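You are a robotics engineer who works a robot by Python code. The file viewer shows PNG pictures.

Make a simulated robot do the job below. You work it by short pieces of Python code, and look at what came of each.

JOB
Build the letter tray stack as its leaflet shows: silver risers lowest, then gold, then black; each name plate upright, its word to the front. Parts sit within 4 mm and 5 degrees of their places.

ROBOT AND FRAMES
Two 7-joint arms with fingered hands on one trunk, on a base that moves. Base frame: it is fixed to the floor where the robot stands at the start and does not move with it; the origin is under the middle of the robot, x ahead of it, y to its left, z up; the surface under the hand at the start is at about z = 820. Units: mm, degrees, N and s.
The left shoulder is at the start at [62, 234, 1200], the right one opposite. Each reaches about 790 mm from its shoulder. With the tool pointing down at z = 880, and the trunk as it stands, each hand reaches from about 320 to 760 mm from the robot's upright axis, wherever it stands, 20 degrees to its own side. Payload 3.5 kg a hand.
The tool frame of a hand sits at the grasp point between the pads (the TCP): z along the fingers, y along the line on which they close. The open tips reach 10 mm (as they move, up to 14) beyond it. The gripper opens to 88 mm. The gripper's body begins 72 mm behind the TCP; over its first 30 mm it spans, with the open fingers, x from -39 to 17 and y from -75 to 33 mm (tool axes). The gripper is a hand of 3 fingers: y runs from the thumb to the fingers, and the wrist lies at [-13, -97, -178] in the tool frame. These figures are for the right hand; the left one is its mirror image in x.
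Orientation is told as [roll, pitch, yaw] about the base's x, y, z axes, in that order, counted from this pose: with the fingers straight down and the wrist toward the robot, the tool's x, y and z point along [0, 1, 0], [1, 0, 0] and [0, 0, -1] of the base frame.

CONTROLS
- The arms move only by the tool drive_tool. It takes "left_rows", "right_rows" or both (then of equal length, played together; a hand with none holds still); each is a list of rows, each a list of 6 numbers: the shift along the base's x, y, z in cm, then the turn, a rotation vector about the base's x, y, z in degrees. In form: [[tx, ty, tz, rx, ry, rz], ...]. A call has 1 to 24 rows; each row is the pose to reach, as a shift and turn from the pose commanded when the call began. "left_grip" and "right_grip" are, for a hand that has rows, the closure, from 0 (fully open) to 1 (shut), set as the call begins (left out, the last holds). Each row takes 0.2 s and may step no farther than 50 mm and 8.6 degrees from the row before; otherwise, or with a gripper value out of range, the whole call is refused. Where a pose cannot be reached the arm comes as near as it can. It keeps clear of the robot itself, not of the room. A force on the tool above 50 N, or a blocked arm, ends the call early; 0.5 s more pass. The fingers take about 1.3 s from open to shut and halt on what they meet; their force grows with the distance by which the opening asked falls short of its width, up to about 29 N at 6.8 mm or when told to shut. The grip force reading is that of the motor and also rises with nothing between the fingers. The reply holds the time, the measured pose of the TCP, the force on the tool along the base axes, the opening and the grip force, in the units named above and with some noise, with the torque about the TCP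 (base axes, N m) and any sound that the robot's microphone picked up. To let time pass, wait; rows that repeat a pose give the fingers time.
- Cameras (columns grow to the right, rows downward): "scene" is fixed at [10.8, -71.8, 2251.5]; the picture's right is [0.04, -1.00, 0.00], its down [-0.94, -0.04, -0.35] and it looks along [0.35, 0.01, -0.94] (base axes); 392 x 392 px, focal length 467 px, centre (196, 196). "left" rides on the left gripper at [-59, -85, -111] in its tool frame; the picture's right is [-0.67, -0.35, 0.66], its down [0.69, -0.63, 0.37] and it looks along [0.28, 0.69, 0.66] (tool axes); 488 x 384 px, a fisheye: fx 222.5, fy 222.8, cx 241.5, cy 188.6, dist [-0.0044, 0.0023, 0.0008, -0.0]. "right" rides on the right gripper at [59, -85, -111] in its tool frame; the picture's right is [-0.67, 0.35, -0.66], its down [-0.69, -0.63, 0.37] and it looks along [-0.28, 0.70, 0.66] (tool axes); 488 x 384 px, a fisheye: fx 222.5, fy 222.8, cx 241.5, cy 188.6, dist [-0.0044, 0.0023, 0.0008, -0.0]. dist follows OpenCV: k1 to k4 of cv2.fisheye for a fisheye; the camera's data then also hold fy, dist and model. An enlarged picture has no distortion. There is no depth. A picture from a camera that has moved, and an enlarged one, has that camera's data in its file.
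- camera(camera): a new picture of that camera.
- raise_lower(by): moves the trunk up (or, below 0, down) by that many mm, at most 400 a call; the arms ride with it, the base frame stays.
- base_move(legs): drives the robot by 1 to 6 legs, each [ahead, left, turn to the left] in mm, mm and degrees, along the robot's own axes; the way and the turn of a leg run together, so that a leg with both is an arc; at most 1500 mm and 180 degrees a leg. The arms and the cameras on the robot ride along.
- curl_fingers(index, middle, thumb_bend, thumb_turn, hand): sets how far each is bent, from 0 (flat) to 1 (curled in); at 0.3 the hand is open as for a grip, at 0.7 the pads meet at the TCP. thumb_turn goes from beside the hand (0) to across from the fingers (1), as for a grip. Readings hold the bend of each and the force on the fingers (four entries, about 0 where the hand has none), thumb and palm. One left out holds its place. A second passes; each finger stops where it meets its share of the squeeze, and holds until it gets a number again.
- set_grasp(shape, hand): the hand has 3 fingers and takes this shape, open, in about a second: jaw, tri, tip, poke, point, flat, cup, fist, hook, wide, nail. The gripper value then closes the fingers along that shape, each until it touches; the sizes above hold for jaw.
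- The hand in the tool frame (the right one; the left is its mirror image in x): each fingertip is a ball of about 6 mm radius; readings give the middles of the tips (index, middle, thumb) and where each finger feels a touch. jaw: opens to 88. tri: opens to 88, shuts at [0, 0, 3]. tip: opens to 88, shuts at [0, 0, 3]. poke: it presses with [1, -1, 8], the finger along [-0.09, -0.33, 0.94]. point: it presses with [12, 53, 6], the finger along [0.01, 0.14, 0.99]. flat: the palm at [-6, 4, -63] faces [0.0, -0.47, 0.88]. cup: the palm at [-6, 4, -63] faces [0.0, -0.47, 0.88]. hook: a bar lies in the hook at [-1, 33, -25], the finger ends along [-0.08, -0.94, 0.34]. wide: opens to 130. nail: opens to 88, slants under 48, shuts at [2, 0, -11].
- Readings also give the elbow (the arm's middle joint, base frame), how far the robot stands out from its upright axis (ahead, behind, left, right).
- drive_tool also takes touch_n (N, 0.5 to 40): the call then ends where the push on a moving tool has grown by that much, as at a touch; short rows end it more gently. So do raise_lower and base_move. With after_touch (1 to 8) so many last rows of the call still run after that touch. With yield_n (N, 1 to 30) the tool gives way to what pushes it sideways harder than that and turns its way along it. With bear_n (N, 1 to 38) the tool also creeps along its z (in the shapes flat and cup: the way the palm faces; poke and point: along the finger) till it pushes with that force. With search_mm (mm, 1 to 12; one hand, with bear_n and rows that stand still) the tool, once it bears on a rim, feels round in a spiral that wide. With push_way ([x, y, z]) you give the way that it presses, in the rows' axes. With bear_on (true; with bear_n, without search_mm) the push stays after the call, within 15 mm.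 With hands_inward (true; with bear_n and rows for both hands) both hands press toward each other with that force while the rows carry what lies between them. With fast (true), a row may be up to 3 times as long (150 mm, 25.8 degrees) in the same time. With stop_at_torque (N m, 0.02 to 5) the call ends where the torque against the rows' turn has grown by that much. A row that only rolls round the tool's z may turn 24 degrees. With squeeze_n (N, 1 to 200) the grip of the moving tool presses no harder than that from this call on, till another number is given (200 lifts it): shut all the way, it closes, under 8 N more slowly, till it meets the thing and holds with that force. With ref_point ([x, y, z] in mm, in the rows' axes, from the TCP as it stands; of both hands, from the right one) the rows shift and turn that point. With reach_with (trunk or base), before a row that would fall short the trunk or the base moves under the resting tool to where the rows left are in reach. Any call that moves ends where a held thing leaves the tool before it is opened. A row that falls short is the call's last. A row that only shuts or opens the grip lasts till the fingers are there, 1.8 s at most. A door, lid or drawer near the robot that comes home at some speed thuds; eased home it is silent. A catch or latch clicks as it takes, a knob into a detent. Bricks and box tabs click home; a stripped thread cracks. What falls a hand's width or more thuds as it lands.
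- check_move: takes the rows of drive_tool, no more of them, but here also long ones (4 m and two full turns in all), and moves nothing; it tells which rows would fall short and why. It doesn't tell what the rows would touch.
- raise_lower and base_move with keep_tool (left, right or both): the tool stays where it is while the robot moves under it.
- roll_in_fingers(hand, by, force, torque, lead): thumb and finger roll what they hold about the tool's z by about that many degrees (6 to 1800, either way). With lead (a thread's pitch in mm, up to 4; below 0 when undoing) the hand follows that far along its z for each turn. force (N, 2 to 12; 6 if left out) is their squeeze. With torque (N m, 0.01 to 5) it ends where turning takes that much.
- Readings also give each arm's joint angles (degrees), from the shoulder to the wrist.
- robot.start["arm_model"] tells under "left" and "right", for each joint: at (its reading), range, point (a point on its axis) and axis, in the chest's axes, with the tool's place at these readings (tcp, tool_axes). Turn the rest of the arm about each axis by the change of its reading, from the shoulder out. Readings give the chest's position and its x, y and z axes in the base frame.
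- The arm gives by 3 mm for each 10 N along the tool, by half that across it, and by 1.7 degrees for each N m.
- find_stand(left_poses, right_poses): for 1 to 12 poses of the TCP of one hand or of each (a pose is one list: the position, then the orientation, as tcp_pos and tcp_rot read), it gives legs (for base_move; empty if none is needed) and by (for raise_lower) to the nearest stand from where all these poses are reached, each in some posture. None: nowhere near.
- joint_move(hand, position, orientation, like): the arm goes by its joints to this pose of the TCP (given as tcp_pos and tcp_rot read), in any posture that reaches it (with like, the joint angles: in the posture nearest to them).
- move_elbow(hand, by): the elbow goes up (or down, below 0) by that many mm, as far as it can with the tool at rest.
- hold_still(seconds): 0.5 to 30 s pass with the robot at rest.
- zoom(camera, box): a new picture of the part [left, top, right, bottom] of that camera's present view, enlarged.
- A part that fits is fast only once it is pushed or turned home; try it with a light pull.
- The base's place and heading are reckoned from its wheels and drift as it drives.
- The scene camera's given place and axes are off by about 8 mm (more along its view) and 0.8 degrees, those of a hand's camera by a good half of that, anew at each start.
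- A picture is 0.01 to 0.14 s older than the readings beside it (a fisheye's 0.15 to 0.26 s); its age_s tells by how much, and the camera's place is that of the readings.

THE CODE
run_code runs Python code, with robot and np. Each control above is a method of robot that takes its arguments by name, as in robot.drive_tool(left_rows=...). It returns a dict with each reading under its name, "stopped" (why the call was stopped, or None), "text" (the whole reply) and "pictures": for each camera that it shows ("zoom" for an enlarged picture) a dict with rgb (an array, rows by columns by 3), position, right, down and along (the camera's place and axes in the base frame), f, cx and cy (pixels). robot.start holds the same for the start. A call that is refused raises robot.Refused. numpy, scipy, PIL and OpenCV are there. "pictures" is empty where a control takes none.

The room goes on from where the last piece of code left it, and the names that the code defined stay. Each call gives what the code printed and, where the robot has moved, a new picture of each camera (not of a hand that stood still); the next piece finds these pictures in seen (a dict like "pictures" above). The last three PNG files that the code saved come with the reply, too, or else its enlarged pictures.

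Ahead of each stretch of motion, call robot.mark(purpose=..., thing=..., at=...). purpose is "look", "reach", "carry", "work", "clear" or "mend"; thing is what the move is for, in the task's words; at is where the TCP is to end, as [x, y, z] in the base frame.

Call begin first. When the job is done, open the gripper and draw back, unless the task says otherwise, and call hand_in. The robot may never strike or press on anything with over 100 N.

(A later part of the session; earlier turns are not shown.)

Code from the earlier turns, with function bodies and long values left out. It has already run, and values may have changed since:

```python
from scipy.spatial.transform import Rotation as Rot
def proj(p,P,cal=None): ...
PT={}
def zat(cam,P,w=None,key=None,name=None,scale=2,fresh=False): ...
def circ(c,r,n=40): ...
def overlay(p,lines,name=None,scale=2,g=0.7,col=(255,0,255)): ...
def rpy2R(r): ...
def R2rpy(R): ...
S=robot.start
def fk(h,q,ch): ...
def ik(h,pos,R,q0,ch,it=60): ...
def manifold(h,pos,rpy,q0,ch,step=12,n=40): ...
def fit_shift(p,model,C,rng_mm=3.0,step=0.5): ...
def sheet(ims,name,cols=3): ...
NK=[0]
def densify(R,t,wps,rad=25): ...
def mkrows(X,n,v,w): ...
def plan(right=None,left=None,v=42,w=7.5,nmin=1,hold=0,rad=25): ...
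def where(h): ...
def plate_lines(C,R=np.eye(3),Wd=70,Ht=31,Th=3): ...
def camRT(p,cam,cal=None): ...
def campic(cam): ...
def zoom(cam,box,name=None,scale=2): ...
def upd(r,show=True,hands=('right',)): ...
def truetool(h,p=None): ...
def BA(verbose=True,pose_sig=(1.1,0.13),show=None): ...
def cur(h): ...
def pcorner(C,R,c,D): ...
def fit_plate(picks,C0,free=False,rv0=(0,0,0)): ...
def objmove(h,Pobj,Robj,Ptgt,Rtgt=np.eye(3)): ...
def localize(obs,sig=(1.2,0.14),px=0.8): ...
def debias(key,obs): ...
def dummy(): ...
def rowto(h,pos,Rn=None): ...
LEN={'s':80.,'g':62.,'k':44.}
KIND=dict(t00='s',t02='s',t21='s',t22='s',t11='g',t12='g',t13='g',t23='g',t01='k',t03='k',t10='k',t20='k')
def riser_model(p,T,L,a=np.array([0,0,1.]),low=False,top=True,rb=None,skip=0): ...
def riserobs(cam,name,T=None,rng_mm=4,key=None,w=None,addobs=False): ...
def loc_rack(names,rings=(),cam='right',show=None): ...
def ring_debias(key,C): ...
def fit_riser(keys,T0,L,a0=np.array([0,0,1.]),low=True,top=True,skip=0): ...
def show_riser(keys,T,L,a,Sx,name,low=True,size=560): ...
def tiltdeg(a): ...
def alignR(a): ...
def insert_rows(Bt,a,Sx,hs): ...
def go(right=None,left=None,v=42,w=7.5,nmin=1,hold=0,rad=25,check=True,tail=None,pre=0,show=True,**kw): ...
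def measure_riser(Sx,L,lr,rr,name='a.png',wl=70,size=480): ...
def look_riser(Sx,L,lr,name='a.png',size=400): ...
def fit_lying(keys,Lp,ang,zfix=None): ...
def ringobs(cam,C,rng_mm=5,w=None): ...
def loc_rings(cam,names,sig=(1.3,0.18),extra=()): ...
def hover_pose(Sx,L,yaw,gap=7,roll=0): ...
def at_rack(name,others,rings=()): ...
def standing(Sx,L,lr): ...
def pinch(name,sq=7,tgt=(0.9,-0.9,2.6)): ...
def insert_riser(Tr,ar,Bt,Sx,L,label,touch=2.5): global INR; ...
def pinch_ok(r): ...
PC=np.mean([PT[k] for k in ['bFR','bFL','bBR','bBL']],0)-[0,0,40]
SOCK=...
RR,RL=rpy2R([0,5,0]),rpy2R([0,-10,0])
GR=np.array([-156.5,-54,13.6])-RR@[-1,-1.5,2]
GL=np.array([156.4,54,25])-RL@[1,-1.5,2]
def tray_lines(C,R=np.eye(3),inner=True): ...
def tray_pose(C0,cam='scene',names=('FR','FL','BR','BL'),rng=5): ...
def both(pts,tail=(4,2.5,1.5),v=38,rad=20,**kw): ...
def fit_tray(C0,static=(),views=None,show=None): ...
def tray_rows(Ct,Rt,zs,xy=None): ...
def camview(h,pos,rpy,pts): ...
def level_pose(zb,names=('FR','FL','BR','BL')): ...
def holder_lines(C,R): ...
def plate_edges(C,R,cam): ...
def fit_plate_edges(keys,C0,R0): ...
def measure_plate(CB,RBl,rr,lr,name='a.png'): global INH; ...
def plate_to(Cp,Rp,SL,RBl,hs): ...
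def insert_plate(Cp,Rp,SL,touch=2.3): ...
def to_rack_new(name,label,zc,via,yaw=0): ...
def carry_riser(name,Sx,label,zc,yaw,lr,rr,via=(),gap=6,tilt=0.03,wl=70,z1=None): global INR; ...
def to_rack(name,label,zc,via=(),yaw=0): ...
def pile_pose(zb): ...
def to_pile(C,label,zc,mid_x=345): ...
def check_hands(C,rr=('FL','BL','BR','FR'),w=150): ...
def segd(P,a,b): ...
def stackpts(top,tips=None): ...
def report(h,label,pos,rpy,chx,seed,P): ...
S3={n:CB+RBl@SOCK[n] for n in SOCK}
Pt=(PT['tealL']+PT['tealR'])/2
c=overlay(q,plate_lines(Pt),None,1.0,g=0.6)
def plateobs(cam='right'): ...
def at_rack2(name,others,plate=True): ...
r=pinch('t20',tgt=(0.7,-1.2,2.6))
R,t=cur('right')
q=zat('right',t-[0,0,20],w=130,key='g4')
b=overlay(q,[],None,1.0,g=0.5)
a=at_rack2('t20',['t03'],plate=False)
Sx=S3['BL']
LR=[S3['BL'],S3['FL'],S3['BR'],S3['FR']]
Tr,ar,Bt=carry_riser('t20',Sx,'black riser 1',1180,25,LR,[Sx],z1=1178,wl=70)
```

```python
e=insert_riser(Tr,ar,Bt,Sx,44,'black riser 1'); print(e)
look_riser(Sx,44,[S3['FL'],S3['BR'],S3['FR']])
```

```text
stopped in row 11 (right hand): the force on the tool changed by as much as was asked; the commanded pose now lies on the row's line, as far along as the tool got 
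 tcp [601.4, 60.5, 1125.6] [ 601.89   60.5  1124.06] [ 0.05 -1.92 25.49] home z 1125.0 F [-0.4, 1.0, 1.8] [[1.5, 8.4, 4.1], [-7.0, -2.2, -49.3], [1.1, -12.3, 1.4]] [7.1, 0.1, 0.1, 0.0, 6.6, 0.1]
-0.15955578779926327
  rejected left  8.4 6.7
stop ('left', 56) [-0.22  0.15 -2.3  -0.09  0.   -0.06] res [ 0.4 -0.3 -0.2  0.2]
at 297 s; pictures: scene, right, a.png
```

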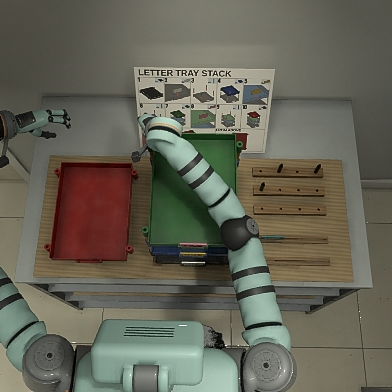

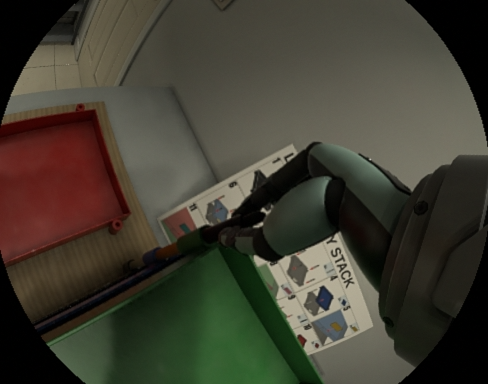

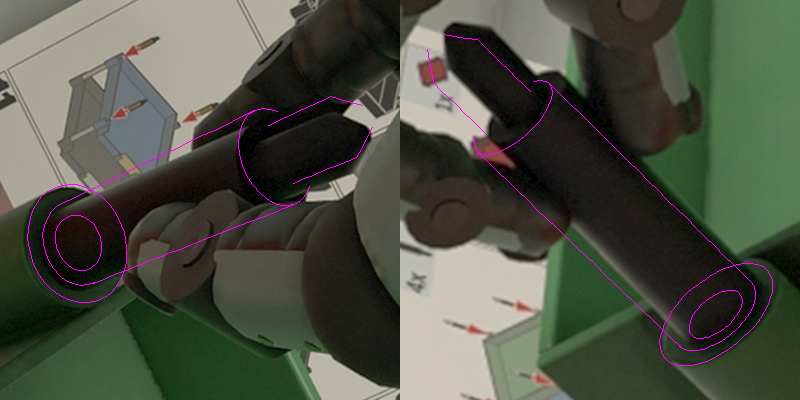

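```python
to_rack('t10','black riser 2',1180,yaw=15)
a=at_rack2('t10',['t03'],plate=False)
b=standing(S3['BL'],44,[S3['FL'],S3['BR'],S3['FR']])
sheet([a,b],'a.png')
```

```text
None [40.8, 36.3, -14.8, 80.3, 64.2, -81.9, 27.0] [200.9, -385.2, 1010.4] 31.2
stop ('right', 96) [-0.72  0.29 -1.95 -0.08  0.05 -0.05] res [-0.1 -0.   0.2  0. ]
tool [ 566.18 -278.09  886.35] [-0.13  0.12 14.86] riser in tool [ 1.57 -2.37  2.23]
  rejected left  8.5 6.5
stop ('left', 57) [ 0.13  0.75 -2.12 -0.04  0.01  0.03] res [ 0.5  0.1 -0.2  0. ]
at 303 s; pictures: scene, right, a.png
```

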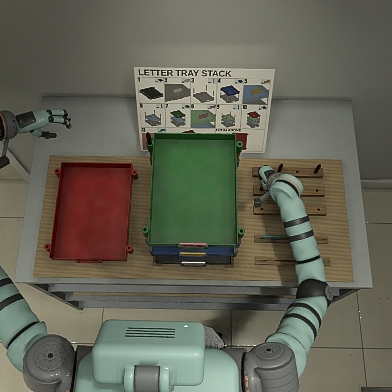

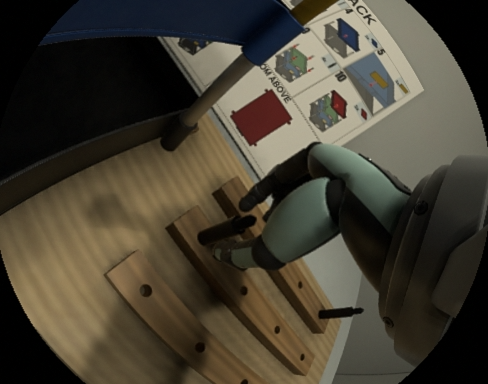

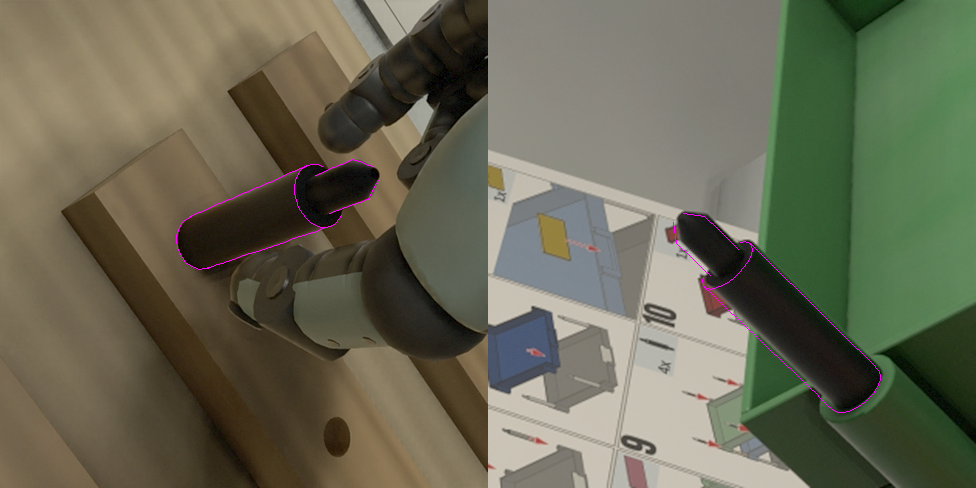

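```python
r=pinch('t10',tgt=(0.7,-1.2,2.6)); pinch_ok(r)
Sx=S3['FL']
Tr,ar,Bt=carry_riser('t10',Sx,'black riser 2',1180,20,[S3['FL'],S3['BR'],S3['FR']],[Sx,S3['BR']],z1=1178,wl=60)
```

```text
pinch shift [-1.36  0.54 -0.63] ff [5.9, 0.1, 0.0, 0.0, 5.9, 0.0] tips [[0.6, 9.6, 2.7], [-6.8, -3.1, -43.4], [-0.7, -10.4, 1.2]] touch [[1.5, 6.2, 2.3], None, [-0.3, -6.5, 1.4]] F [-0.4, -0.2, 0.7] w 9.7
None ff [6.3, 0.0, 0.0, 0.0, 6.2, 0.1] [[0.5, 9.3, 4.5], [-7.2, -2.7, -49.5], [1.7, -10.9, 1.5]] [[1.5, 7.6, 2.9], None, [1.2, -6.3, 3.4]] [98.0, 28.7, -52.7, 115.1, 109.7, -128.4, 125.2] [317.7, -253.4, 1241.9]
  rejected left  7.8 5.1
  rejected left  7.9 6.1
stop ('left', 58) [ 0.62  0.68 -0.02 -0.12  0.11  0.08] res [0.1 0.1]
stop ('right', 98) [-0.06 -1.75 -0.7   0.14  0.14 -0.14] res [-0.1 -0.   0.2 -0.1]
debias [-0.01  0.09] [1.49 0.64]
   24.35 [-2.87  3.94  8.29] [ 1.85 -0.68]
   24.35 [-2.86  3.94  8.26] [ 1.86 -0.69]
   24.34 [-2.89  3.92  8.27] [ 1.87 -0.67]
tool [ 350.2    64.04 1153.05] [ 0.04 -2.1  19.67] tilt [ 1.85 -0.68] tip-socket [-2.87  3.94  8.29] in tool [  0.55   2.57 -22.5 ] [-1.22  3.61]
at 310 s; pictures: scene, right, a.png
```

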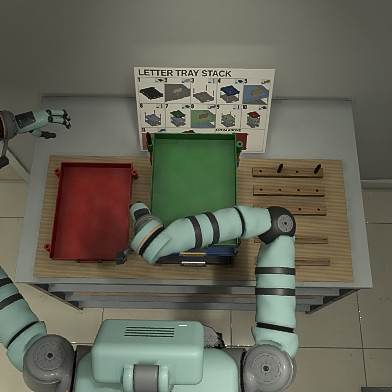

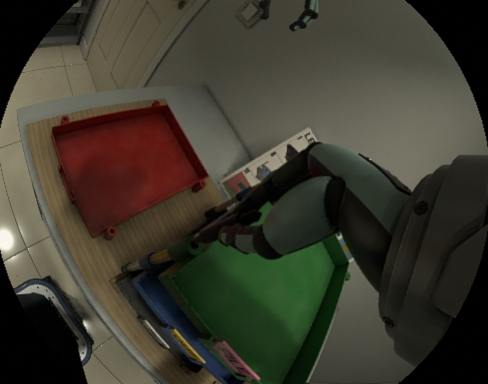

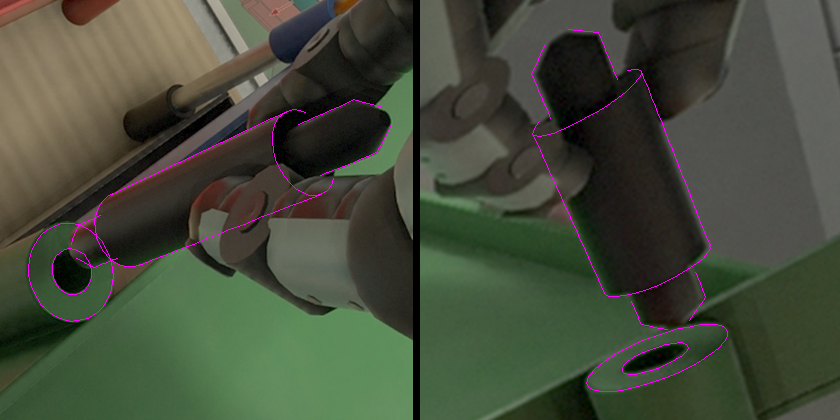

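```python
e=insert_riser(Tr,ar,Bt,Sx,44,'black riser 2'); print(e)
look_riser(Sx,44,[S3['BR'],S3['FR']])
```

```text
stopped in row 10 (right hand): the force on the tool changed by as much as was asked; the commanded pose now lies on the row's line, as far along as the tool got 
 tcp [352.7, 58.8, 1128.6] [ 352.77   59.3  1129.17] [ 0.08 -2.01 19.67] home z 1128.8 F [0.1, 0.0, 0.2] [[0.5, 9.3, 4.5], [-7.2, -2.7, -49.5], [1.7, -10.1, 1.7]] [6.5, 0.0, 0.1, 0.1, 6.5, 0.1]
0.11504747557955852
  rejected left  8.0 6.1
stop ('left', 59) [ 0.66  0.7  -0.03 -0.12  0.12  0.09] res [0.1 0.1]
at 312 s; pictures: scene, right, a.png
```

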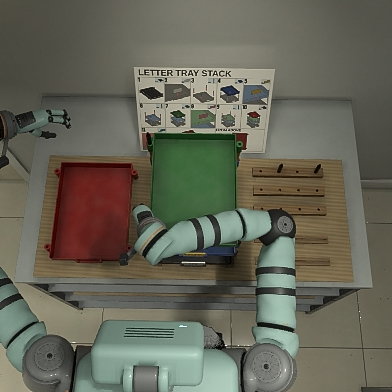

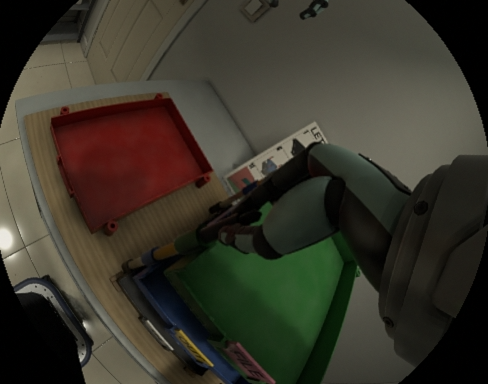

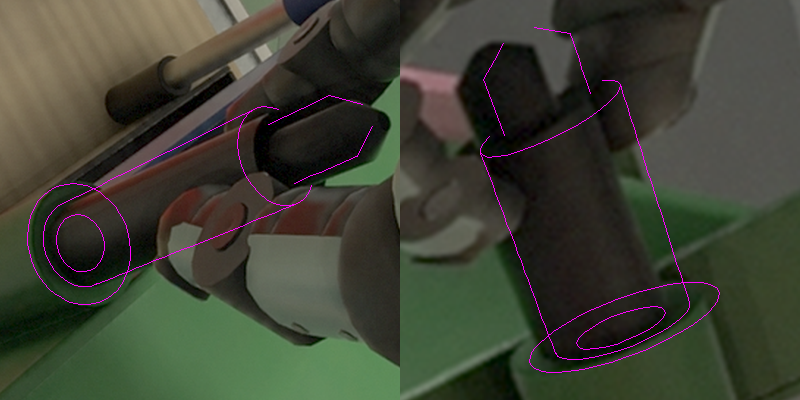

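```python
def holeobs(name,cam='right'):
    C=np.array([PT[name][0],PT[name][1],847.0]); NK[0]+=1; key=f'z{NK[0]}'
    q=zat(cam,C,w=50,key=key,scale=1); Cn,x=fit_shift(q,lambda C:[circ(C,4.3,48)],C,4)
    return (key,C,proj(q,Cn)),overlay(q,[circ(Cn,4.3,48)],None,1.0,g=0.6)
to_rack('t01','black riser 3',1182,yaw=0)
a=at_rack2('t01',['t03'],plate=False)
b=standing(S3['FL'],44,[S3['BR'],S3['FR']])
sheet([a,b],'a.png')
```

```text
None [53.1, 38.7, -23.3, 56.2, 61.2, -68.9, 29.5] [243.9, -377.5, 1057.0] 31.5
stop ('right', 100) [-1.48 -0.27 -1.2  -0.02 -0.02 -0.02] res [-0.1 -0.   0.1  0. ]
tool [ 628.96 -338.35  883.37] [-0.15  0.13  0.29] riser in tool [ 1.1  -0.9  -0.75]
  rejected left  8.5 5.5
stop ('left', 60) [ 0.14  0.15 -0.   -0.03  0.02  0.02] res [0. 0.]
at 319 s; pictures: scene, right, a.png
```

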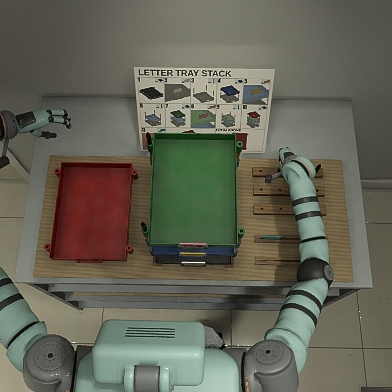

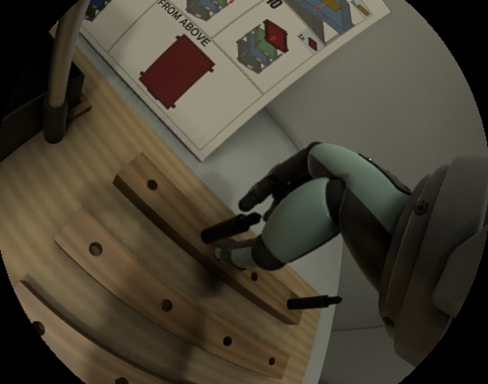

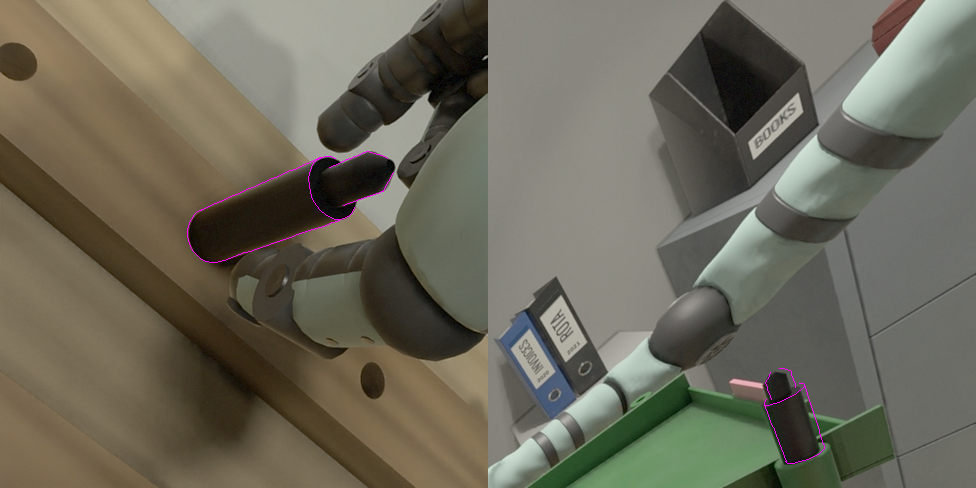

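```python
r=pinch('t01',tgt=(0.7,-1.2,2.6)); pinch_ok(r)
Sx=S3['BR']
Tr,ar,Bt=carry_riser('t01',Sx,'black riser 3',1178,25,[S3['BR'],S3['FR']],[Sx],z1=1172,wl=48)
```

```text
pinch shift [0.3  0.41 2.35] ff [7.5, 0.0, 0.0, 0.0, 7.4, 0.0] tips [[1.3, 7.9, 4.1], [-7.2, -2.7, -48.7], [0.3, -12.4, 2.8]] touch [[2.2, 4.9, 3.8], None, [1.9, -8.2, 2.4]] F [-0.1, -0.4, 0.0] w 3.7
None ff [7.4, 0.0, 0.0, 0.1, 7.6, 0.0] [[1.3, 7.9, 4.1], [-7.3, -2.4, -49.3], [1.9, -11.3, 1.4]] [[2.2, 5.0, 4.0], None, [2.8, -6.4, 3.5]] [76.7, 37.5, -19.1, 70.9, 89.3, -109.3, 39.7] [297.0, -338.5, 1164.2]
  rejected left  8.4 5.6
  rejected left  8.0 5.8
stop ('right', 102) [-0.21 -0.37  0.05  0.02 -0.01  0.01] res [-0. -0.]
debias [-0.06  0.  ] [1.08 0.97]
   27.51 [-3.17  4.5   6.65] [1.22 0.9 ]
   27.51 [-3.17  4.5   6.63] [1.24 0.9 ]
   27.51 [-3.17  4.49  6.65] [1.23 0.91]
tool [ 602.35 -185.07 1151.52] [ 0.29 -1.74 24.85] tilt [1.22 0.9 ] tip-socket [-3.17  4.5   6.65] in tool [  4.76   0.48 -22.48] [0.59 3.23]
at 324 s; pictures: scene, right, a.png
```

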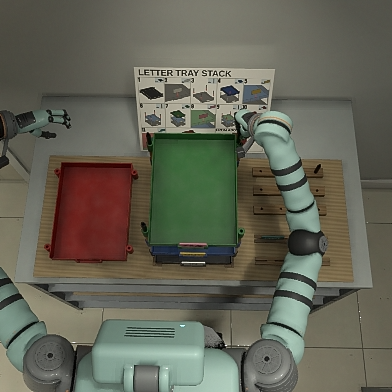

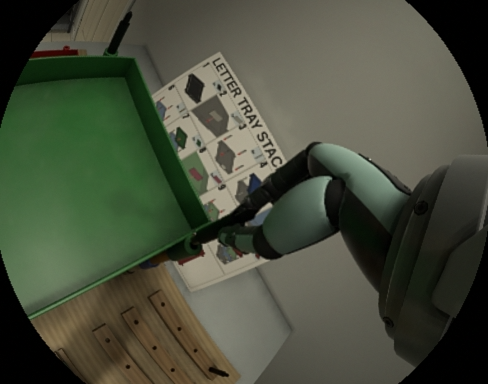

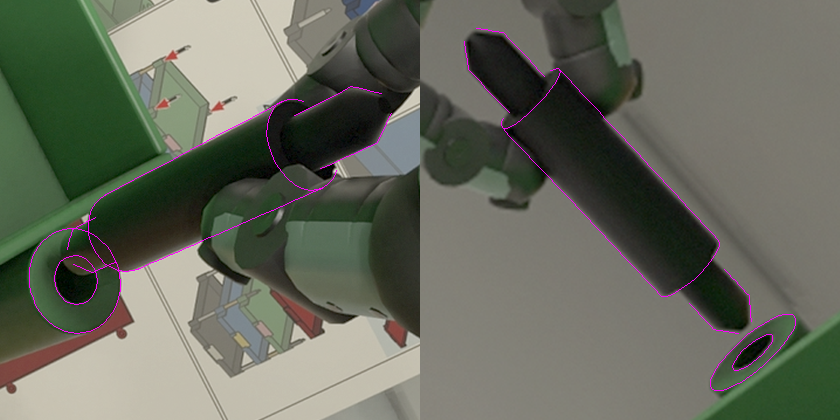

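```python
e=insert_riser(Tr,ar,Bt,Sx,44,'black riser 3'); print(e)
look_riser(Sx,44,[S3['FR']])
```

```text
stopped in row 10 (right hand): the force on the tool changed by as much as was asked; the commanded pose now lies on the row's line, as far along as the tool got 
 tcp [604.4, -191.3, 1130.8] [ 605.49 -191.22 1129.62] [ 0.22 -1.75 24.85] home z 1128.9 F [-0.7, -1.0, 0.9] [[1.3, 7.9, 4.1], [-7.3, -2.4, -49.3], [1.2, -10.4, 3.3]] [7.6, 0.0, 0.1, 0.0, 7.5, 0.0]
1.348379986034388
  rejected left  8.2 5.7
at 327 s; pictures: scene, right, a.png
```

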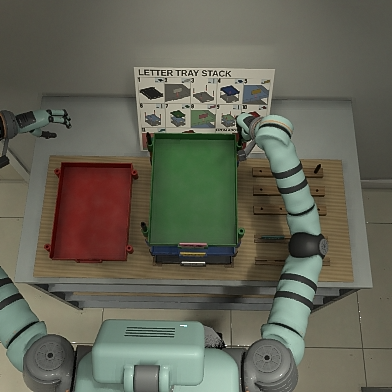

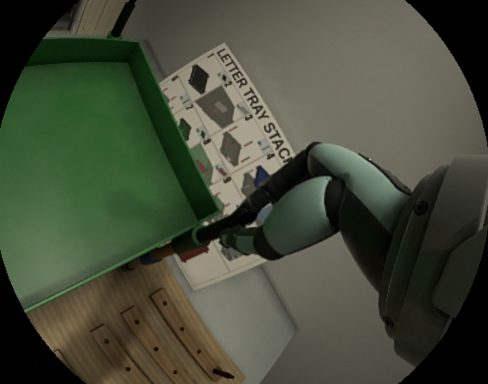

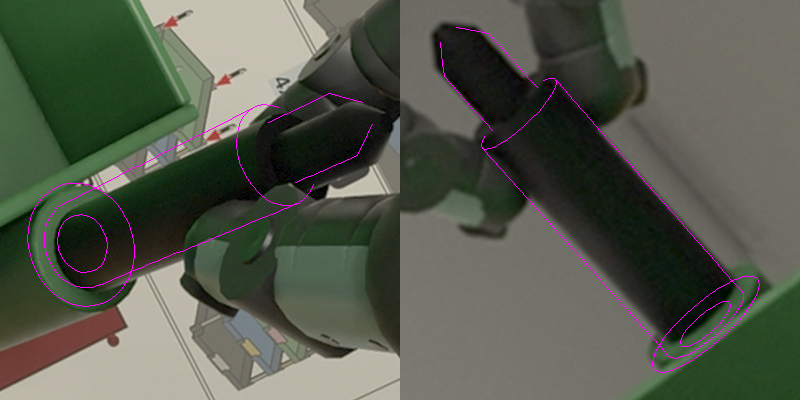

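```python
to_rack('t03','black riser 4',975,via=[([610,-295,1176],[0,0,12],50)],yaw=-12)
ob=[riserobs('right','t03')[0]]; ims=[]
for n in ('t02','t12','t13','t01'):
    o,im=holeobs(n); ob.append(o); ims.append(im.resize((244,244)))
localize(ob,sig=(1.5,0.18)); R,t=cur('right'); T=PT['t03']; print('tool',t,R2rpy(R),'riser in tool',(T-[0,0,23]-t)@R)
q=zat('right',t-[0,0,20],w=130,key='g4'); a=overlay(q,riser_model(q,T,44),None,1.0,g=0.6)
b=standing(S3['BR'],44,[S3['FR']])
sheet(ims,'b.png',4); sheet([a,b],'a.png')
```

```text
None [56.9, 42.6, -18.3, 38.1, 60.8, -62.5, 22.0] [245.6, -391.1, 1083.0] 32.0
stop ('right', 104) [ 0.49  0.92 -0.48  0.17 -0.1   0.06] res [-0.5  0.9  1.6  0.7 -2.3  0.6  0.7 -3.5 -0.3 -0.4]
tool [ 629.85 -459.69  884.69] [  0.22   0.06 -12.01] riser in tool [ 1.81 -2.45  0.59]
  rejected left  8.2 5.6
at 332 s; pictures: scene, right, b.png, a.png
```

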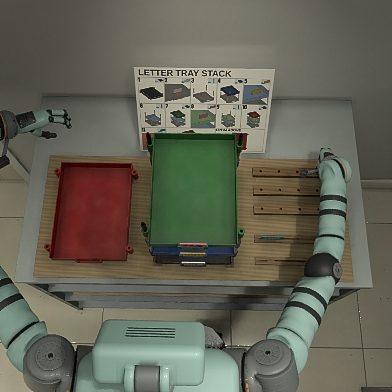

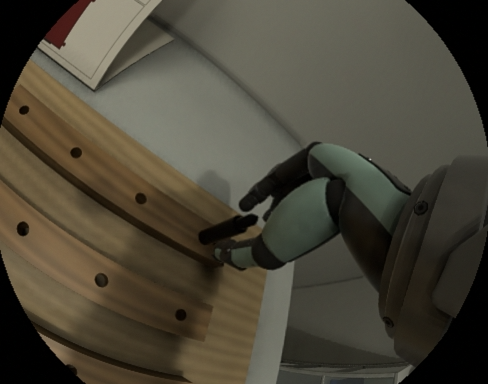

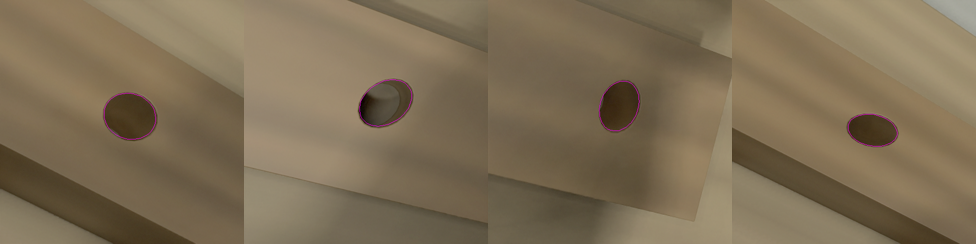

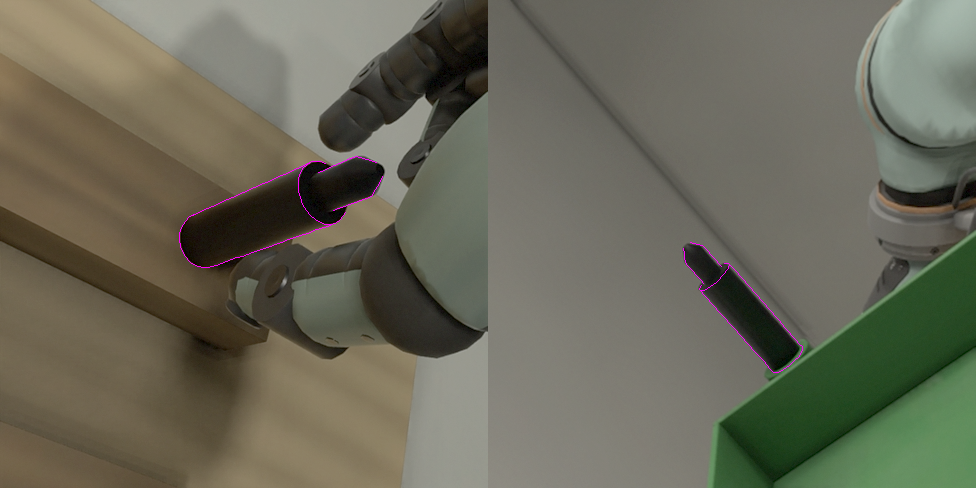

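```python
r=pinch('t03',tgt=(0.4,-1.2,2.6)); pinch_ok(r)
Sx=S3['FR']
Tr,ar,Bt=carry_riser('t03',Sx,'black riser 4',1178,30,[S3['FR']],[Sx],via=[([450,-320,1170],[0,0,15],70)],z1=990,wl=40)
```

```text
pinch shift [-0.93  1.63  1.02] ff [5.8, 0.0, 0.1, 0.1, 5.7, 0.0] tips [[1.5, 11.9, 2.6], [-8.5, -2.2, -41.8], [-0.7, -9.0, 2.1]] touch [[0.2, 7.8, 3.4], None, [0.6, -4.3, 3.0]] F [-0.5, -0.2, 0.0] w 10.6
None ff [6.3, 0.1, 0.1, 0.0, 6.3, 0.0] [[-0.7, 11.9, 2.9], [-7.4, -3.1, -47.7], [0.3, -8.2, 2.5]] [[-0.3, 8.8, 3.1], None, [-0.2, -4.0, 3.2]] [59.9, 69.5, -15.9, 133.4, 119.1, -111.2, 76.8] [192.0, -478.7, 1178.7]
  rejected left  7.9 6.0
stop ('right', 106) [ 0.33 -1.36  0.39  0.09  0.03  0.01] res [ 0.  -0.1]
debias [-0.06 -0.03] [1.86 0.28]
   24.66 [0.69 4.29 4.95] [1.1  0.29]
   24.65 [0.69 4.36 4.9 ] [1.08 0.18]
   24.64 [0.74 4.32 4.91] [1.05 0.2 ]
tool [ 351.59 -183.84 1150.74] [ 0.05 -1.91 30.01] tilt [1.1  0.29] tip-socket [0.69 4.29 4.95] in tool [  0.34   3.94 -21.47] [-0.25  3.  ]
at 339 s; pictures: scene, right, a.png
```

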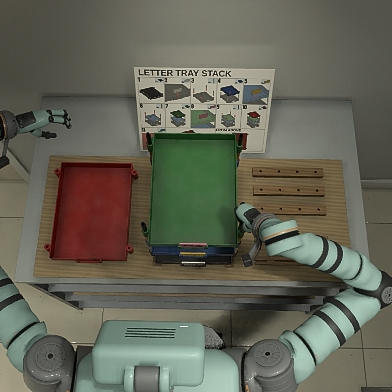

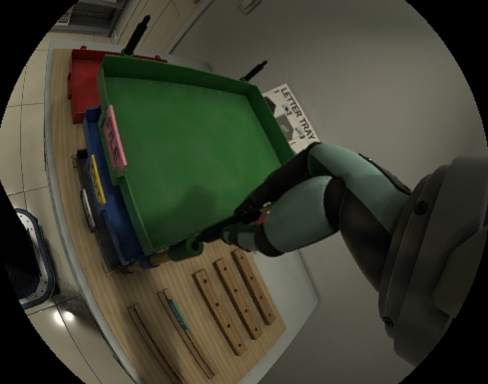

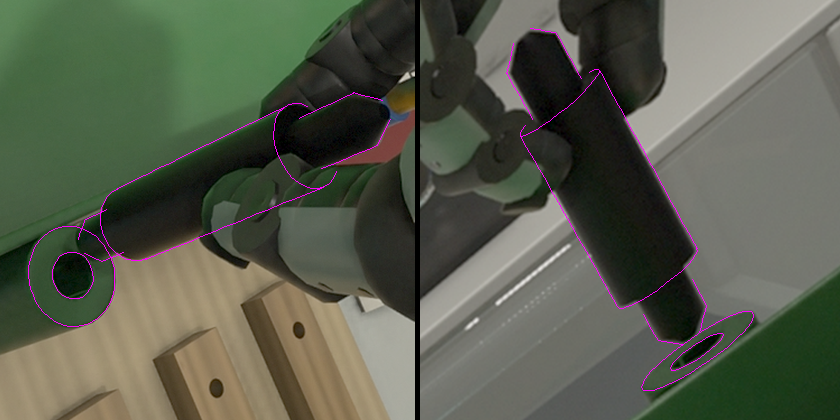

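```python
e=insert_riser(Tr,ar,Bt,Sx,44,'black riser 4'); print(e)
look_riser(Sx,44,[S3['FR']])
```

```text
stopped in row 10 (right hand): the force on the tool changed by as much as was asked; the commanded pose now lies on the row's line, as far along as the tool got 
 tcp [350.7, -189.4, 1130.7] [ 351.   -187.39 1128.74] [-0.03 -1.79 29.91] home z 1129.8 F [-0.4, -0.7, 2.4] [[-0.7, 11.9, 2.9], [-7.4, -3.1, -47.7], [0.3, -8.2, 2.5]] [6.5, 0.0, 0.0, 0.0, 6.7, 0.0]
-0.06629381846437354
  rejected left  7.5 5.9
at 341 s; pictures: scene, right, a.png
```

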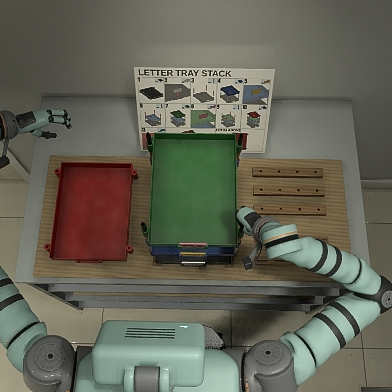

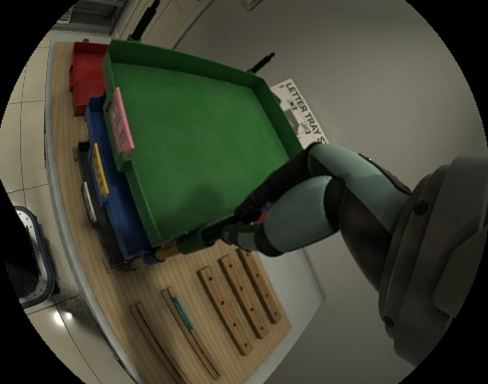

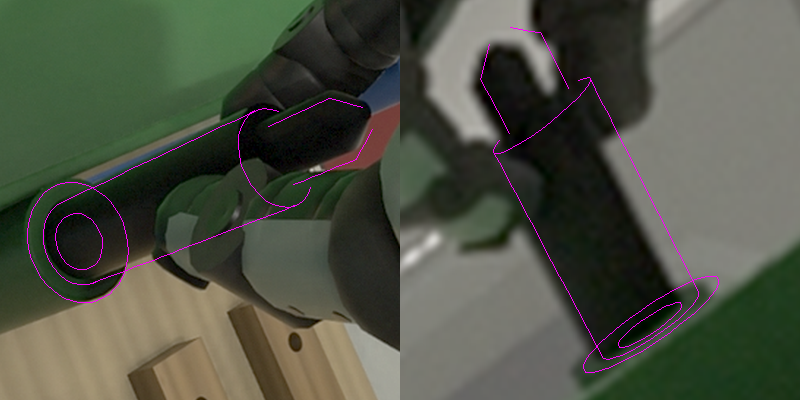

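```python
ch=(np.array(S['chest axes']).T,np.array(S['chest position']))
P3r=stackpts(1091,1151)
def simrows(h,rows,q0=None,P=None,R0=None,t0=None,verbose=True):
    q=np.array(S[h+'_joint angles'] if q0 is None else q0,float); p0,Rr,_,_=fk(h,q,ch); out=[]
    prev=np.zeros(6)
    for row in rows:
        row=np.array(row)
        for f in (0.25,0.5,0.75,1):
            x=prev+(row-prev)*f
            q,e=ik(h,p0+x[:3]*10,Rot.from_rotvec(np.radians(x[3:])).as_matrix()@Rr,q,ch)
        prev=row; p,_,pts,_=fk(h,q,ch)
        c=min(segd(P,pts[1],pts[3]),segd(P,pts[3],pts[5]),segd(P,pts[5],pts[6]))
        if verbose: print(np.round(p),'elb',np.round(pts[3]),'clear',round(c),'q',np.round(q),round(e,1))
    return q
# validation on the last carry
X=densify(rpy2R([0,0,-12]),np.array([629,-458,886.]),[([629,-458,990],None,30),([450,-320,1170],[0,0,15],70),([352,-186,1178],[0,-2,30],15),([352,-186,1151],[0,-2,30])],25)
print(np.round(simrows('right',mkrows(X,14,44,7.5),[56.9,42.6,-18.3,38.1,60.8,-62.5,22.0],P3r,verbose=False)))
RED=pile_pose(PC[2]-80)
R,t=cur('right')
wr=[([t[0]+2,t[1],1195],None,22),([345,60,1200],[0,5,10],60),([RED[0]+GR[0],RED[1]+GR[1]-5,1150],RR,50),(RED+GR+[0,0,42],RR)]
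rows=plan(wr,None,46,7.5)['right_rows']; q=simrows('right',rows,None,P3r)
dummy()
```

```text
[  59.   69.  -15.  133.  119. -111.   76.]
pile ['FR', 'FL', 'BR', 'BL'] [ 0.14 -0.09] yaw -0.05
[ 348. -188. 1157.] elb [ 188. -483. 1182.] clear 156 q [  60.   71.  -16.  133.  120. -110.   76.] 0.0
[ 349. -176. 1197.] elb [ 203. -471. 1219.] clear 190 q [  72.   71.  -21.  129.  126. -114.   81.] 0.0
[ 348. -131. 1199.] elb [ 235. -438. 1244.] clear 192 q [  84.   65.  -32.  129.  125. -117.   94.] 0.0
[ 346.  -86. 1200.] elb [ 262. -398. 1269.] clear 204 q [  93.   58.  -42.  126.  124. -119.  106.] 0.0
[ 345.  -40. 1201.] elb [ 281. -353. 1292.] clear 202 q [ 101.   51.  -50.  122.  124. -121.  115.] 0.0
[ 343.    5. 1202.] elb [ 291. -306. 1312.] clear 199 q [ 108.   43.  -56.  115.  124. -122.  122.] 0.0
[ 341.   50. 1199.] elb [ 294. -258. 1326.] clear 196 q [ 113.   35.  -60.  108.  124. -122.  128.] 0.0
[ 337.   94. 1190.] elb [ 293. -211. 1332.] clear 190 q [ 116.   27.  -64.  101.  123. -121.  132.] 0.0
[ 333.  136. 1176.] elb [ 287. -166. 1330.] clear 188 q [ 119.   19.  -66.   93.  122. -121.  136.] 0.0
[ 328.  176. 1156.] elb [ 277. -123. 1322.] clear 192 q [ 120.   10.  -69.   85.  120. -120.  138.] 0.0
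[ 325.  198. 1118.] elb [ 274. -100. 1299.] clear 178 q [ 118.    5.  -71.   81.  115. -117.  139.] 0.0
[ 325.  200. 1073.] elb [ 280.  -97. 1272.] clear 147 q [ 114.    3.  -74.   83.  109. -115.  141.] 0.0
[ 325.  201. 1028.] elb [ 284.  -94. 1244.] clear 119 q [ 109.    1.  -78.   83.  103. -112.  142.] 0.0
[325. 202. 983.] elb [ 284.  -91. 1215.] clear 99 q [ 104.   -2.  -81.   82.   97. -108.  142.] 0.0
[325. 203. 938.] elb [ 282.  -87. 1186.] clear 91 q [ 100.   -4.  -85.   80.   91. -105.  141.] 0.0
[325. 203. 906.] elb [ 278.  -84. 1166.] clear 74 q [  96.   -6.  -88.   78.   87. -102.  140.] 0.0
[325. 204. 890.] elb [ 275.  -83. 1156.] clear 67 q [  95.   -7.  -89.   76.   85. -100.  140.] 0.0
at 341 s; pictures: _.png
```

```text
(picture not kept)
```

```python
H1=RED+GR+[0,0,150]
wr=[([t[0]+2,t[1],1195],None,22),([345,60,1200],[0,5,10],60),([RED[0]+GR[0],RED[1]+GR[1]-5,1150],RR,50),(H1,RR)]
rows=plan(wr,None,46,7.5)['right_rows']; q1=simrows('right',rows,None,P3r,verbose=False)
p1,R1,pts,_=fk('right',q1,ch); print(p1,pts[3])
sols=manifold('right',p1,R2rpy(R1),q1,ch,step=3,n=40)
for up in (50,70,90):
    qq=min(sols,key=lambda q:abs(fk('right',q,ch)[2][3][2]-pts[3][2]-up)); print('UP',up,np.round(qq),fk('right',qq,ch)[2][3])
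    q2=simrows('right',[[0,0,-5,0,0,0],[0,0,-10,0,0,0],[0,0,-15,0,0,0]],qq,P3r)
    q3=simrows('right',[[0,0,5*i,0,0,0] for i in range(1,8)],q2,P3r,verbose=False)
    q4=simrows('right',[[-.1*i,-4*i,0,0,0,0] for i in range(1,9)]+[[-.8,-32,-4.5,0,0,0]],q3,P3r,verbose=False); print('   at stack',np.round(q4),fk('right',q4,ch)[2][3])
print('left')
wl=[(RED+GL+[-25,0,260],[0,-14,-25],60),(RED+GL+[0,0,150],RL)]
ql=simrows('left',plan(None,wl,46,7.5)['left_rows'],None,P3r,verbose=False)
ql=simrows('left',[[0,0,-5,0,0,0],[0,0,-10,0,0,0],[0,0,-15,0,0,0]],ql,P3r)
ql=simrows('left',[[0,0,5*i,0,0,0] for i in range(1,8)],ql,P3r,verbose=False)
ql=simrows('left',[[-.1*i,-4*i,0,0,0,0] for i in range(1,9)]+[[-.8,-32,-4.5,0,0,0]],ql,stackpts(1175))
dummy()
```

```text
[325.07 203.76 998.33] [ 283.6   -89.98 1224.82]
UP 50 [117.  -0. -89.  82. 104. -95. 139.] [ 271.25  -80.28 1272.53]
[325. 204. 948.] elb [ 273.  -73. 1241.] clear 102 q [112.  -4. -94.  80.  98. -92. 140.] 0.0
[325. 204. 898.] elb [ 270.  -66. 1207.] clear 88 q [106.  -7. -98.  77.  92. -88. 140.] 0.0
[325. 204. 848.] elb [ 263.  -60. 1172.] clear 67 q [ 101.  -11. -102.   71.   87.  -84.  139.] 0.0
   at stack [ 113.   69.  -72.  136.  122. -106.  126.] [ 215.6  -415.13 1343.71]
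UP 70 [123.  -1. -95.  82. 107. -87. 137.] [ 259.18  -72.05 1296.94]
[325. 204. 948.] elb [ 262.  -63. 1266.] clear 111 q [118.  -4. -99.  80. 101. -84. 139.] 0.0
[325. 204. 898.] elb [ 261.  -54. 1231.] clear 100 q [ 113.   -8. -103.   77.   96.  -80.  140.] 0.0
[325. 204. 848.] elb [ 256.  -47. 1194.] clear 76 q [ 107.  -13. -108.   71.   91.  -77.  139.] 0.0
   at stack [121.  71. -82. 136. 120. -98. 123.] [ 200.71 -412.3  1367.48]
UP 90 [127.  -1. -99.  82. 110. -81. 135.] [ 248.04  -64.8  1313.4 ]
[325. 204. 948.] elb [ 251.  -54. 1282.] clear 119 q [ 123.   -5. -103.   80.  104.  -78.  137.] 0.0
[325. 204. 898.] elb [ 252.  -44. 1248.] clear 107 q [ 117.  -10. -107.   77.   99.  -75.  139.] 0.0
[325. 204. 848.] elb [ 248.  -36. 1209.] clear 85 q [ 111.  -14. -112.   71.   95.  -72.  139.] 0.0
   at stack [128.  71. -89. 136. 119. -92. 120.] [ 189.53 -408.49 1384.3 ]
left
[638. 312. 958.] elb [ 244.  427. 1135.] clear 268 q [ 65.  56. -56.  71.  66. -54.  52.] 0.0
[638. 312. 908.] elb [ 243.  418. 1111.] clear 268 q [ 62.  52. -57.  67.  61. -48.  51.] 0.0
[638. 312. 858.] elb [ 244.  403. 1088.] clear 268 q [ 59.  48. -58.  61.  56. -41.  50.] 0.0
[ 637.  272. 1208.] elb [ 269.  395. 1255.] clear 276 q [ 92.  57. -53.  67.  90. -85.  54.] 0.0
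[ 636.  232. 1208.] elb [ 279.  378. 1258.] clear 245 q [ 94.  53. -55.  68.  89. -87.  60.] 0.0
[ 635.  192. 1208.] elb [ 288.  357. 1261.] clear 216 q [ 96.  49. -56.  68.  88. -88.  65.] 0.0
[ 634.  152. 1208.] elb [ 297.  333. 1265.] clear 190 q [ 98.  45. -58.  67.  87. -90.  69.] 0.0
[ 633.  112. 1208.] elb [ 305.  305. 1269.] clear 170 q [100.  40. -59.  65.  86. -91.  73.] 0.0
[ 632.   72. 1208.] elb [ 310.  274. 1273.] clear 157 q [103.  34. -60.  61.  85. -92.  75.] 0.0
[ 631.   32. 1208.] elb [ 311.  238. 1277.] clear 154 q [105.  28. -61.  55.  84. -91.  77.] 0.0
[ 630.   -8. 1208.] elb [ 308.  198. 1281.] clear 153 q [108.  21. -62.  47.  83. -90.  76.] 0.0
[ 630.   -8. 1163.] elb [ 314.  212. 1257.] clear 109 q [103.  22. -64.  54.  79. -88.  80.] 0.0
at 341 s; pictures: _.png
```

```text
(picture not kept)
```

```python
robot.mark(purpose='reach',thing='red tray',at=(RED+GR).tolist())
r=go(right=wr,left=[(RED+GL+[-25,0,260],[0,-14,-25],60),(RED+GL+[0,0,110],RL)],pre=2,right_grip=0.62,left_grip=0.6,v=46)
r=upd(robot.set_grasp(shape='jaw',hand='right'),False)
r=upd(robot.move_elbow(hand='right',by=90))
loc_rings('right',[RED+SOCK[n] for n in SOCK]); loc_rings('left',[RED+SOCK[n] for n in SOCK]); where('right'); where('left')
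ims=[]
for n in S3:
    q=zat('scene',S3[n]+[0,0,30],w=40,key='g4'); ims.append(overlay(q,riser_model(q,S3[n]+[0,0,60],44),None,1.0,g=0.55))
sheet(ims,'a.png',4)
```

```text
t 346.7 stopped: None
  right [329.6, 205.1, 996.9] [-0.2, 4.9, 0.3] F [0.7, 0.5, 0.5] T [0.04, 0.01, -0.03] w 33.6 g 0.1 
     q [106.5, -1.0, -79.6, 82.2, 99.5, -109.4, 141.0] elb [283.7, -88.0, 1221.1] ff [0.0, 0.0, 0.0, 0.0, 0.0, 0.0] tips [[0.2, 23.0, 2.3], [-6.9, -3.0, -39.5], [0.4, -22.9, 2.8]]
  left [642.2, 309.8, 968.2] [0.1, -10.0, -0.2] F [0.0, 0.1, 0.2] T [-0.03, -0.01, -0.01] w 33.4 g 0.0 
     q [66.0, 56.1, -54.9, 72.2, 67.4, -56.7, 52.5] elb [245.1, 424.0, 1136.9] ff [0.1, 0.1, 0.0, 0.0, 0.0, 0.0] tips [[-5.0, 23.4, 3.5], [9.2, 22.5, 3.4], [0.0, -23.8, 2.9]]
    left joints allow a turn about the tool's z of [60.0, -60.0]
    right joints allow a turn about the tool's z of [10.0, -150.0]
t 348.7 stopped: None
  right [329.3, 205.2, 996.8] [-0.2, 4.9, 0.3] F [0.5, -0.3, 1.0] T [-0.01, -0.02, 0.0] w 82.3 g 0.1 
     q [115.8, -0.2, -88.7, 82.1, 103.6, -95.8, 138.5] elb [272.4, -82.5, 1271.2] ff [0.1, 0.0, 0.1, 0.1, 0.0, 0.0] tips [[5.2, 49.6, 1.8], [-9.4, 50.4, 3.0], [0.5, -50.5, 1.3]]
    right hand out of reach, approached as far as the arm can row 1
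stop ('right', 109) [ 0.51  1.86 -1.44  0.24  0.14 -0.02] res [-0.2  0.7  0.2  0.2 -0.3 -1.1  0.5 -0.1]
  out of view left 
  out of view left 
stop ('left', 65) [-0.84  0.03 -1.78 -0.08 -0.01 -0.05] res [ 0.  -0.3 -0.1  0.1]
  cam-pose right [329.09 203.95 997.63] [-0.09  4.84  0.25]
  cam-pose left [640.12 310.03 968.13] [ 0.11 -9.92 -0.03]
at 349 s; pictures: scene, right, left, a.png
```

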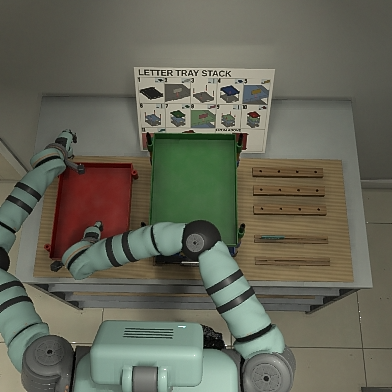

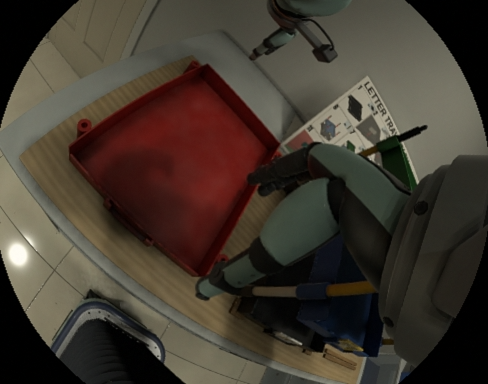

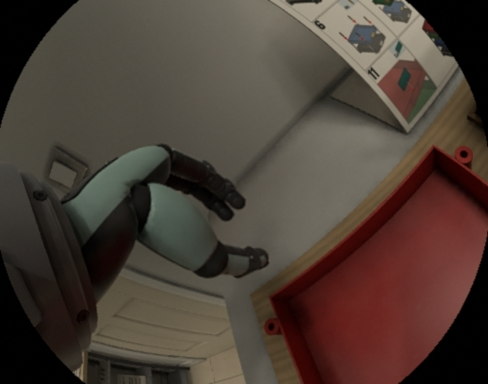

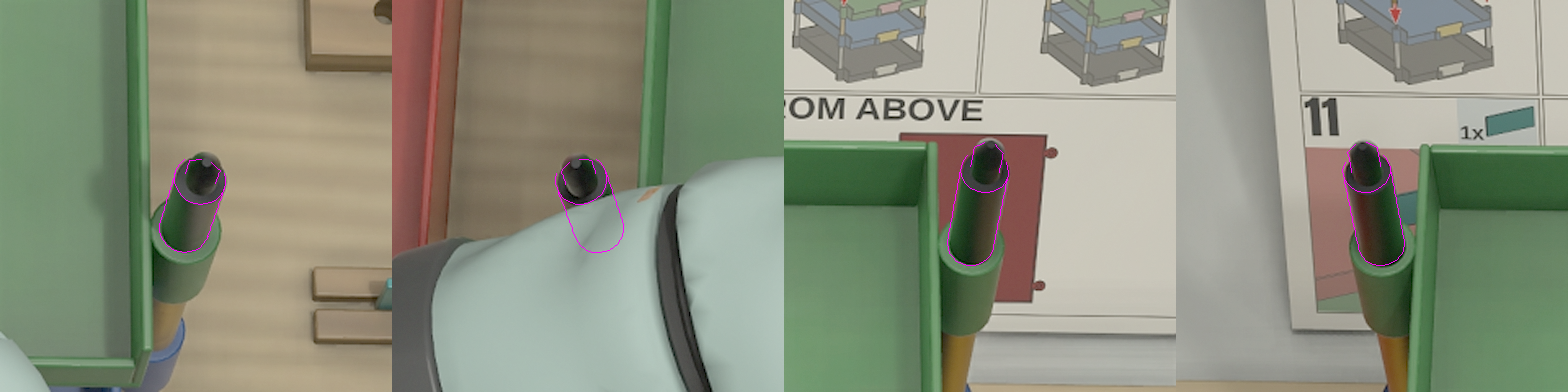

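```python
print(S['text'][:1500])
ch=(np.array(S['chest axes']).T,np.array(S['chest position']))
q0=S['right_joint angles']; p,R_,pts,_=fk('right',q0,ch); print(pts)
q=zoom('scene',[50,185,250,335],None,1)
seg=lambda a,b:np.linspace(a,b,12)
ls=[seg(pts[1],pts[3]),seg(pts[3],pts[5]),seg(pts[5],pts[6])]
for f in (0,0.25,0.5,0.75,1): ls.append(circ(pts[3]+f*(pts[5]-pts[3]),45,40))
overlay(q,ls,'a.png',2.5,g=0.8)
# fine stack model
P=[[x,y,z] for x in (319.5,) for y in np.linspace(-177,53,47) for z in (1051,1062,1074,949,972,830,852)]+[[x,y,z] for x in np.linspace(319.5,400,17) for y in (53,-177) for z in (1051,1070,1091,989,949)]+[[313,y,z] for y in np.linspace(-101,-23,9) for z in (1051,1074,1087)]
for n in ('FL','FR'):
    for z in np.linspace(870,1151,30):
        for a in np.radians(np.arange(0,360,45)): P.append([S3[n][0]+9*np.cos(a),S3[n][1]+9*np.sin(a),z])
PF=np.array(P)
qq=np.array(q0,float)
for dz in (-50,-100,-130,-153):
    qq,e=ik('right',p+[0,0,dz],R_,qq,ch); pt=fk('right',qq,ch)[2]
    o=[]
    for f in np.linspace(0,1,7):
        X=pt[3]+f*(pt[5]-pt[3]); o.append(int(np.linalg.norm(PF-X,axis=1).min()))
    print(dz,np.round(pt[3]),np.round(pt[5]),o,int(segd(PF,pt[1],pt[3])))
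```

```text
clock: 348.7
left_tcp_pos: [642.5, 309.8, 967.8]
left_tcp_rot: [0.1, -10.0, -0.2]
left_contact_force: [1.2, 0.5, 0.2]
left_ft_torque: [-0.02, -0.04, 0.0]
left_gripper_width: 33.4
left_grasp_force: 0.0
left_shape: jaw
left_bend: [0.54, 0.54, 0.56, 1.0]
left_finger forces: [0.0, 0.0, 0.0, 0.0, 0.1, 0.1]
left_fingertips: [[-5.0, 23.4, 3.5], [9.2, 22.5, 3.4], [0.0, -23.8, 2.9]]
left_joint angles: [65.7, 55.7, -55.1, 71.6, 67.1, -56.2, 52.2]
left_elbow: [244.3, 424.2, 1140.5]
right_tcp_pos: [329.3, 205.2, 996.8]
right_tcp_rot: [-0.2, 4.9, 0.3]
right_contact_force: [0.5, -0.3, 1.0]
right_ft_torque: [-0.01, -0.02, 0.0]
right_gripper_width: 82.3
right_grasp_force: 0.1
right_shape: jaw
right_bend: [0.3, 0.3, 0.34, 0.97]
right_finger forces: [0.1, 0.0, 0.1, 0.1, 0.0, 0.0]
right_fingertips: [[5.2, 49.6, 1.8], [-9.4, 50.4, 3.0], [0.5, -50.5, 1.3]]
right_joint angles: [115.8, -0.2, -88.7, 82.1, 103.6, -95.8, 138.5]
right_elbow: [272.4, -82.5, 1271.2]
right hand out of reach, approached as far as the arm can: row 1
trunk travel left (down, up): [-265.0, 189.0]
robot x, y, heading: [-42.1, 3.3, -0.1]
stands out: [735.0, 246.0, 495.0, 312.0]
chest position: [-40.7, 1.2, 1190.2]
chest axes: [[0.9951, -0.0007, -0.0985], [0.0005, 1.0, -0.0019], [0.0985, 0.0019, 0.9951]]
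[[  -3.54 -169.82 1188.14]
 [  16.92 -228.73 1213.76]
 [  96.85 -191.75 1233.93]
 [ 274.37  -80.38 1270.47]
 [ 283.6    12.6  1248.39]
 [ 246.7   192.6  1184.91]
 [ 276.01  192.44 1138.39]]
-50 [ 276.  -74. 1239.] [ 247.  193. 1135.] [154, 133, 104, 89, 97, 123, 158] 154
-100 [ 273.  -67. 1205.] [ 247.  193. 1085.] [124, 107, 90, 81, 89, 118, 157] 124
-130 [ 269.  -63. 1184.] [ 247.  193. 1055.] [106, 89, 82, 68, 85, 119, 157] 106
-153 [ 265.  -60. 1168.] [ 247.  193. 1032.] [93, 77, 74, 65, 86, 119, 158] 93
at 349 s; pictures: a.png
```

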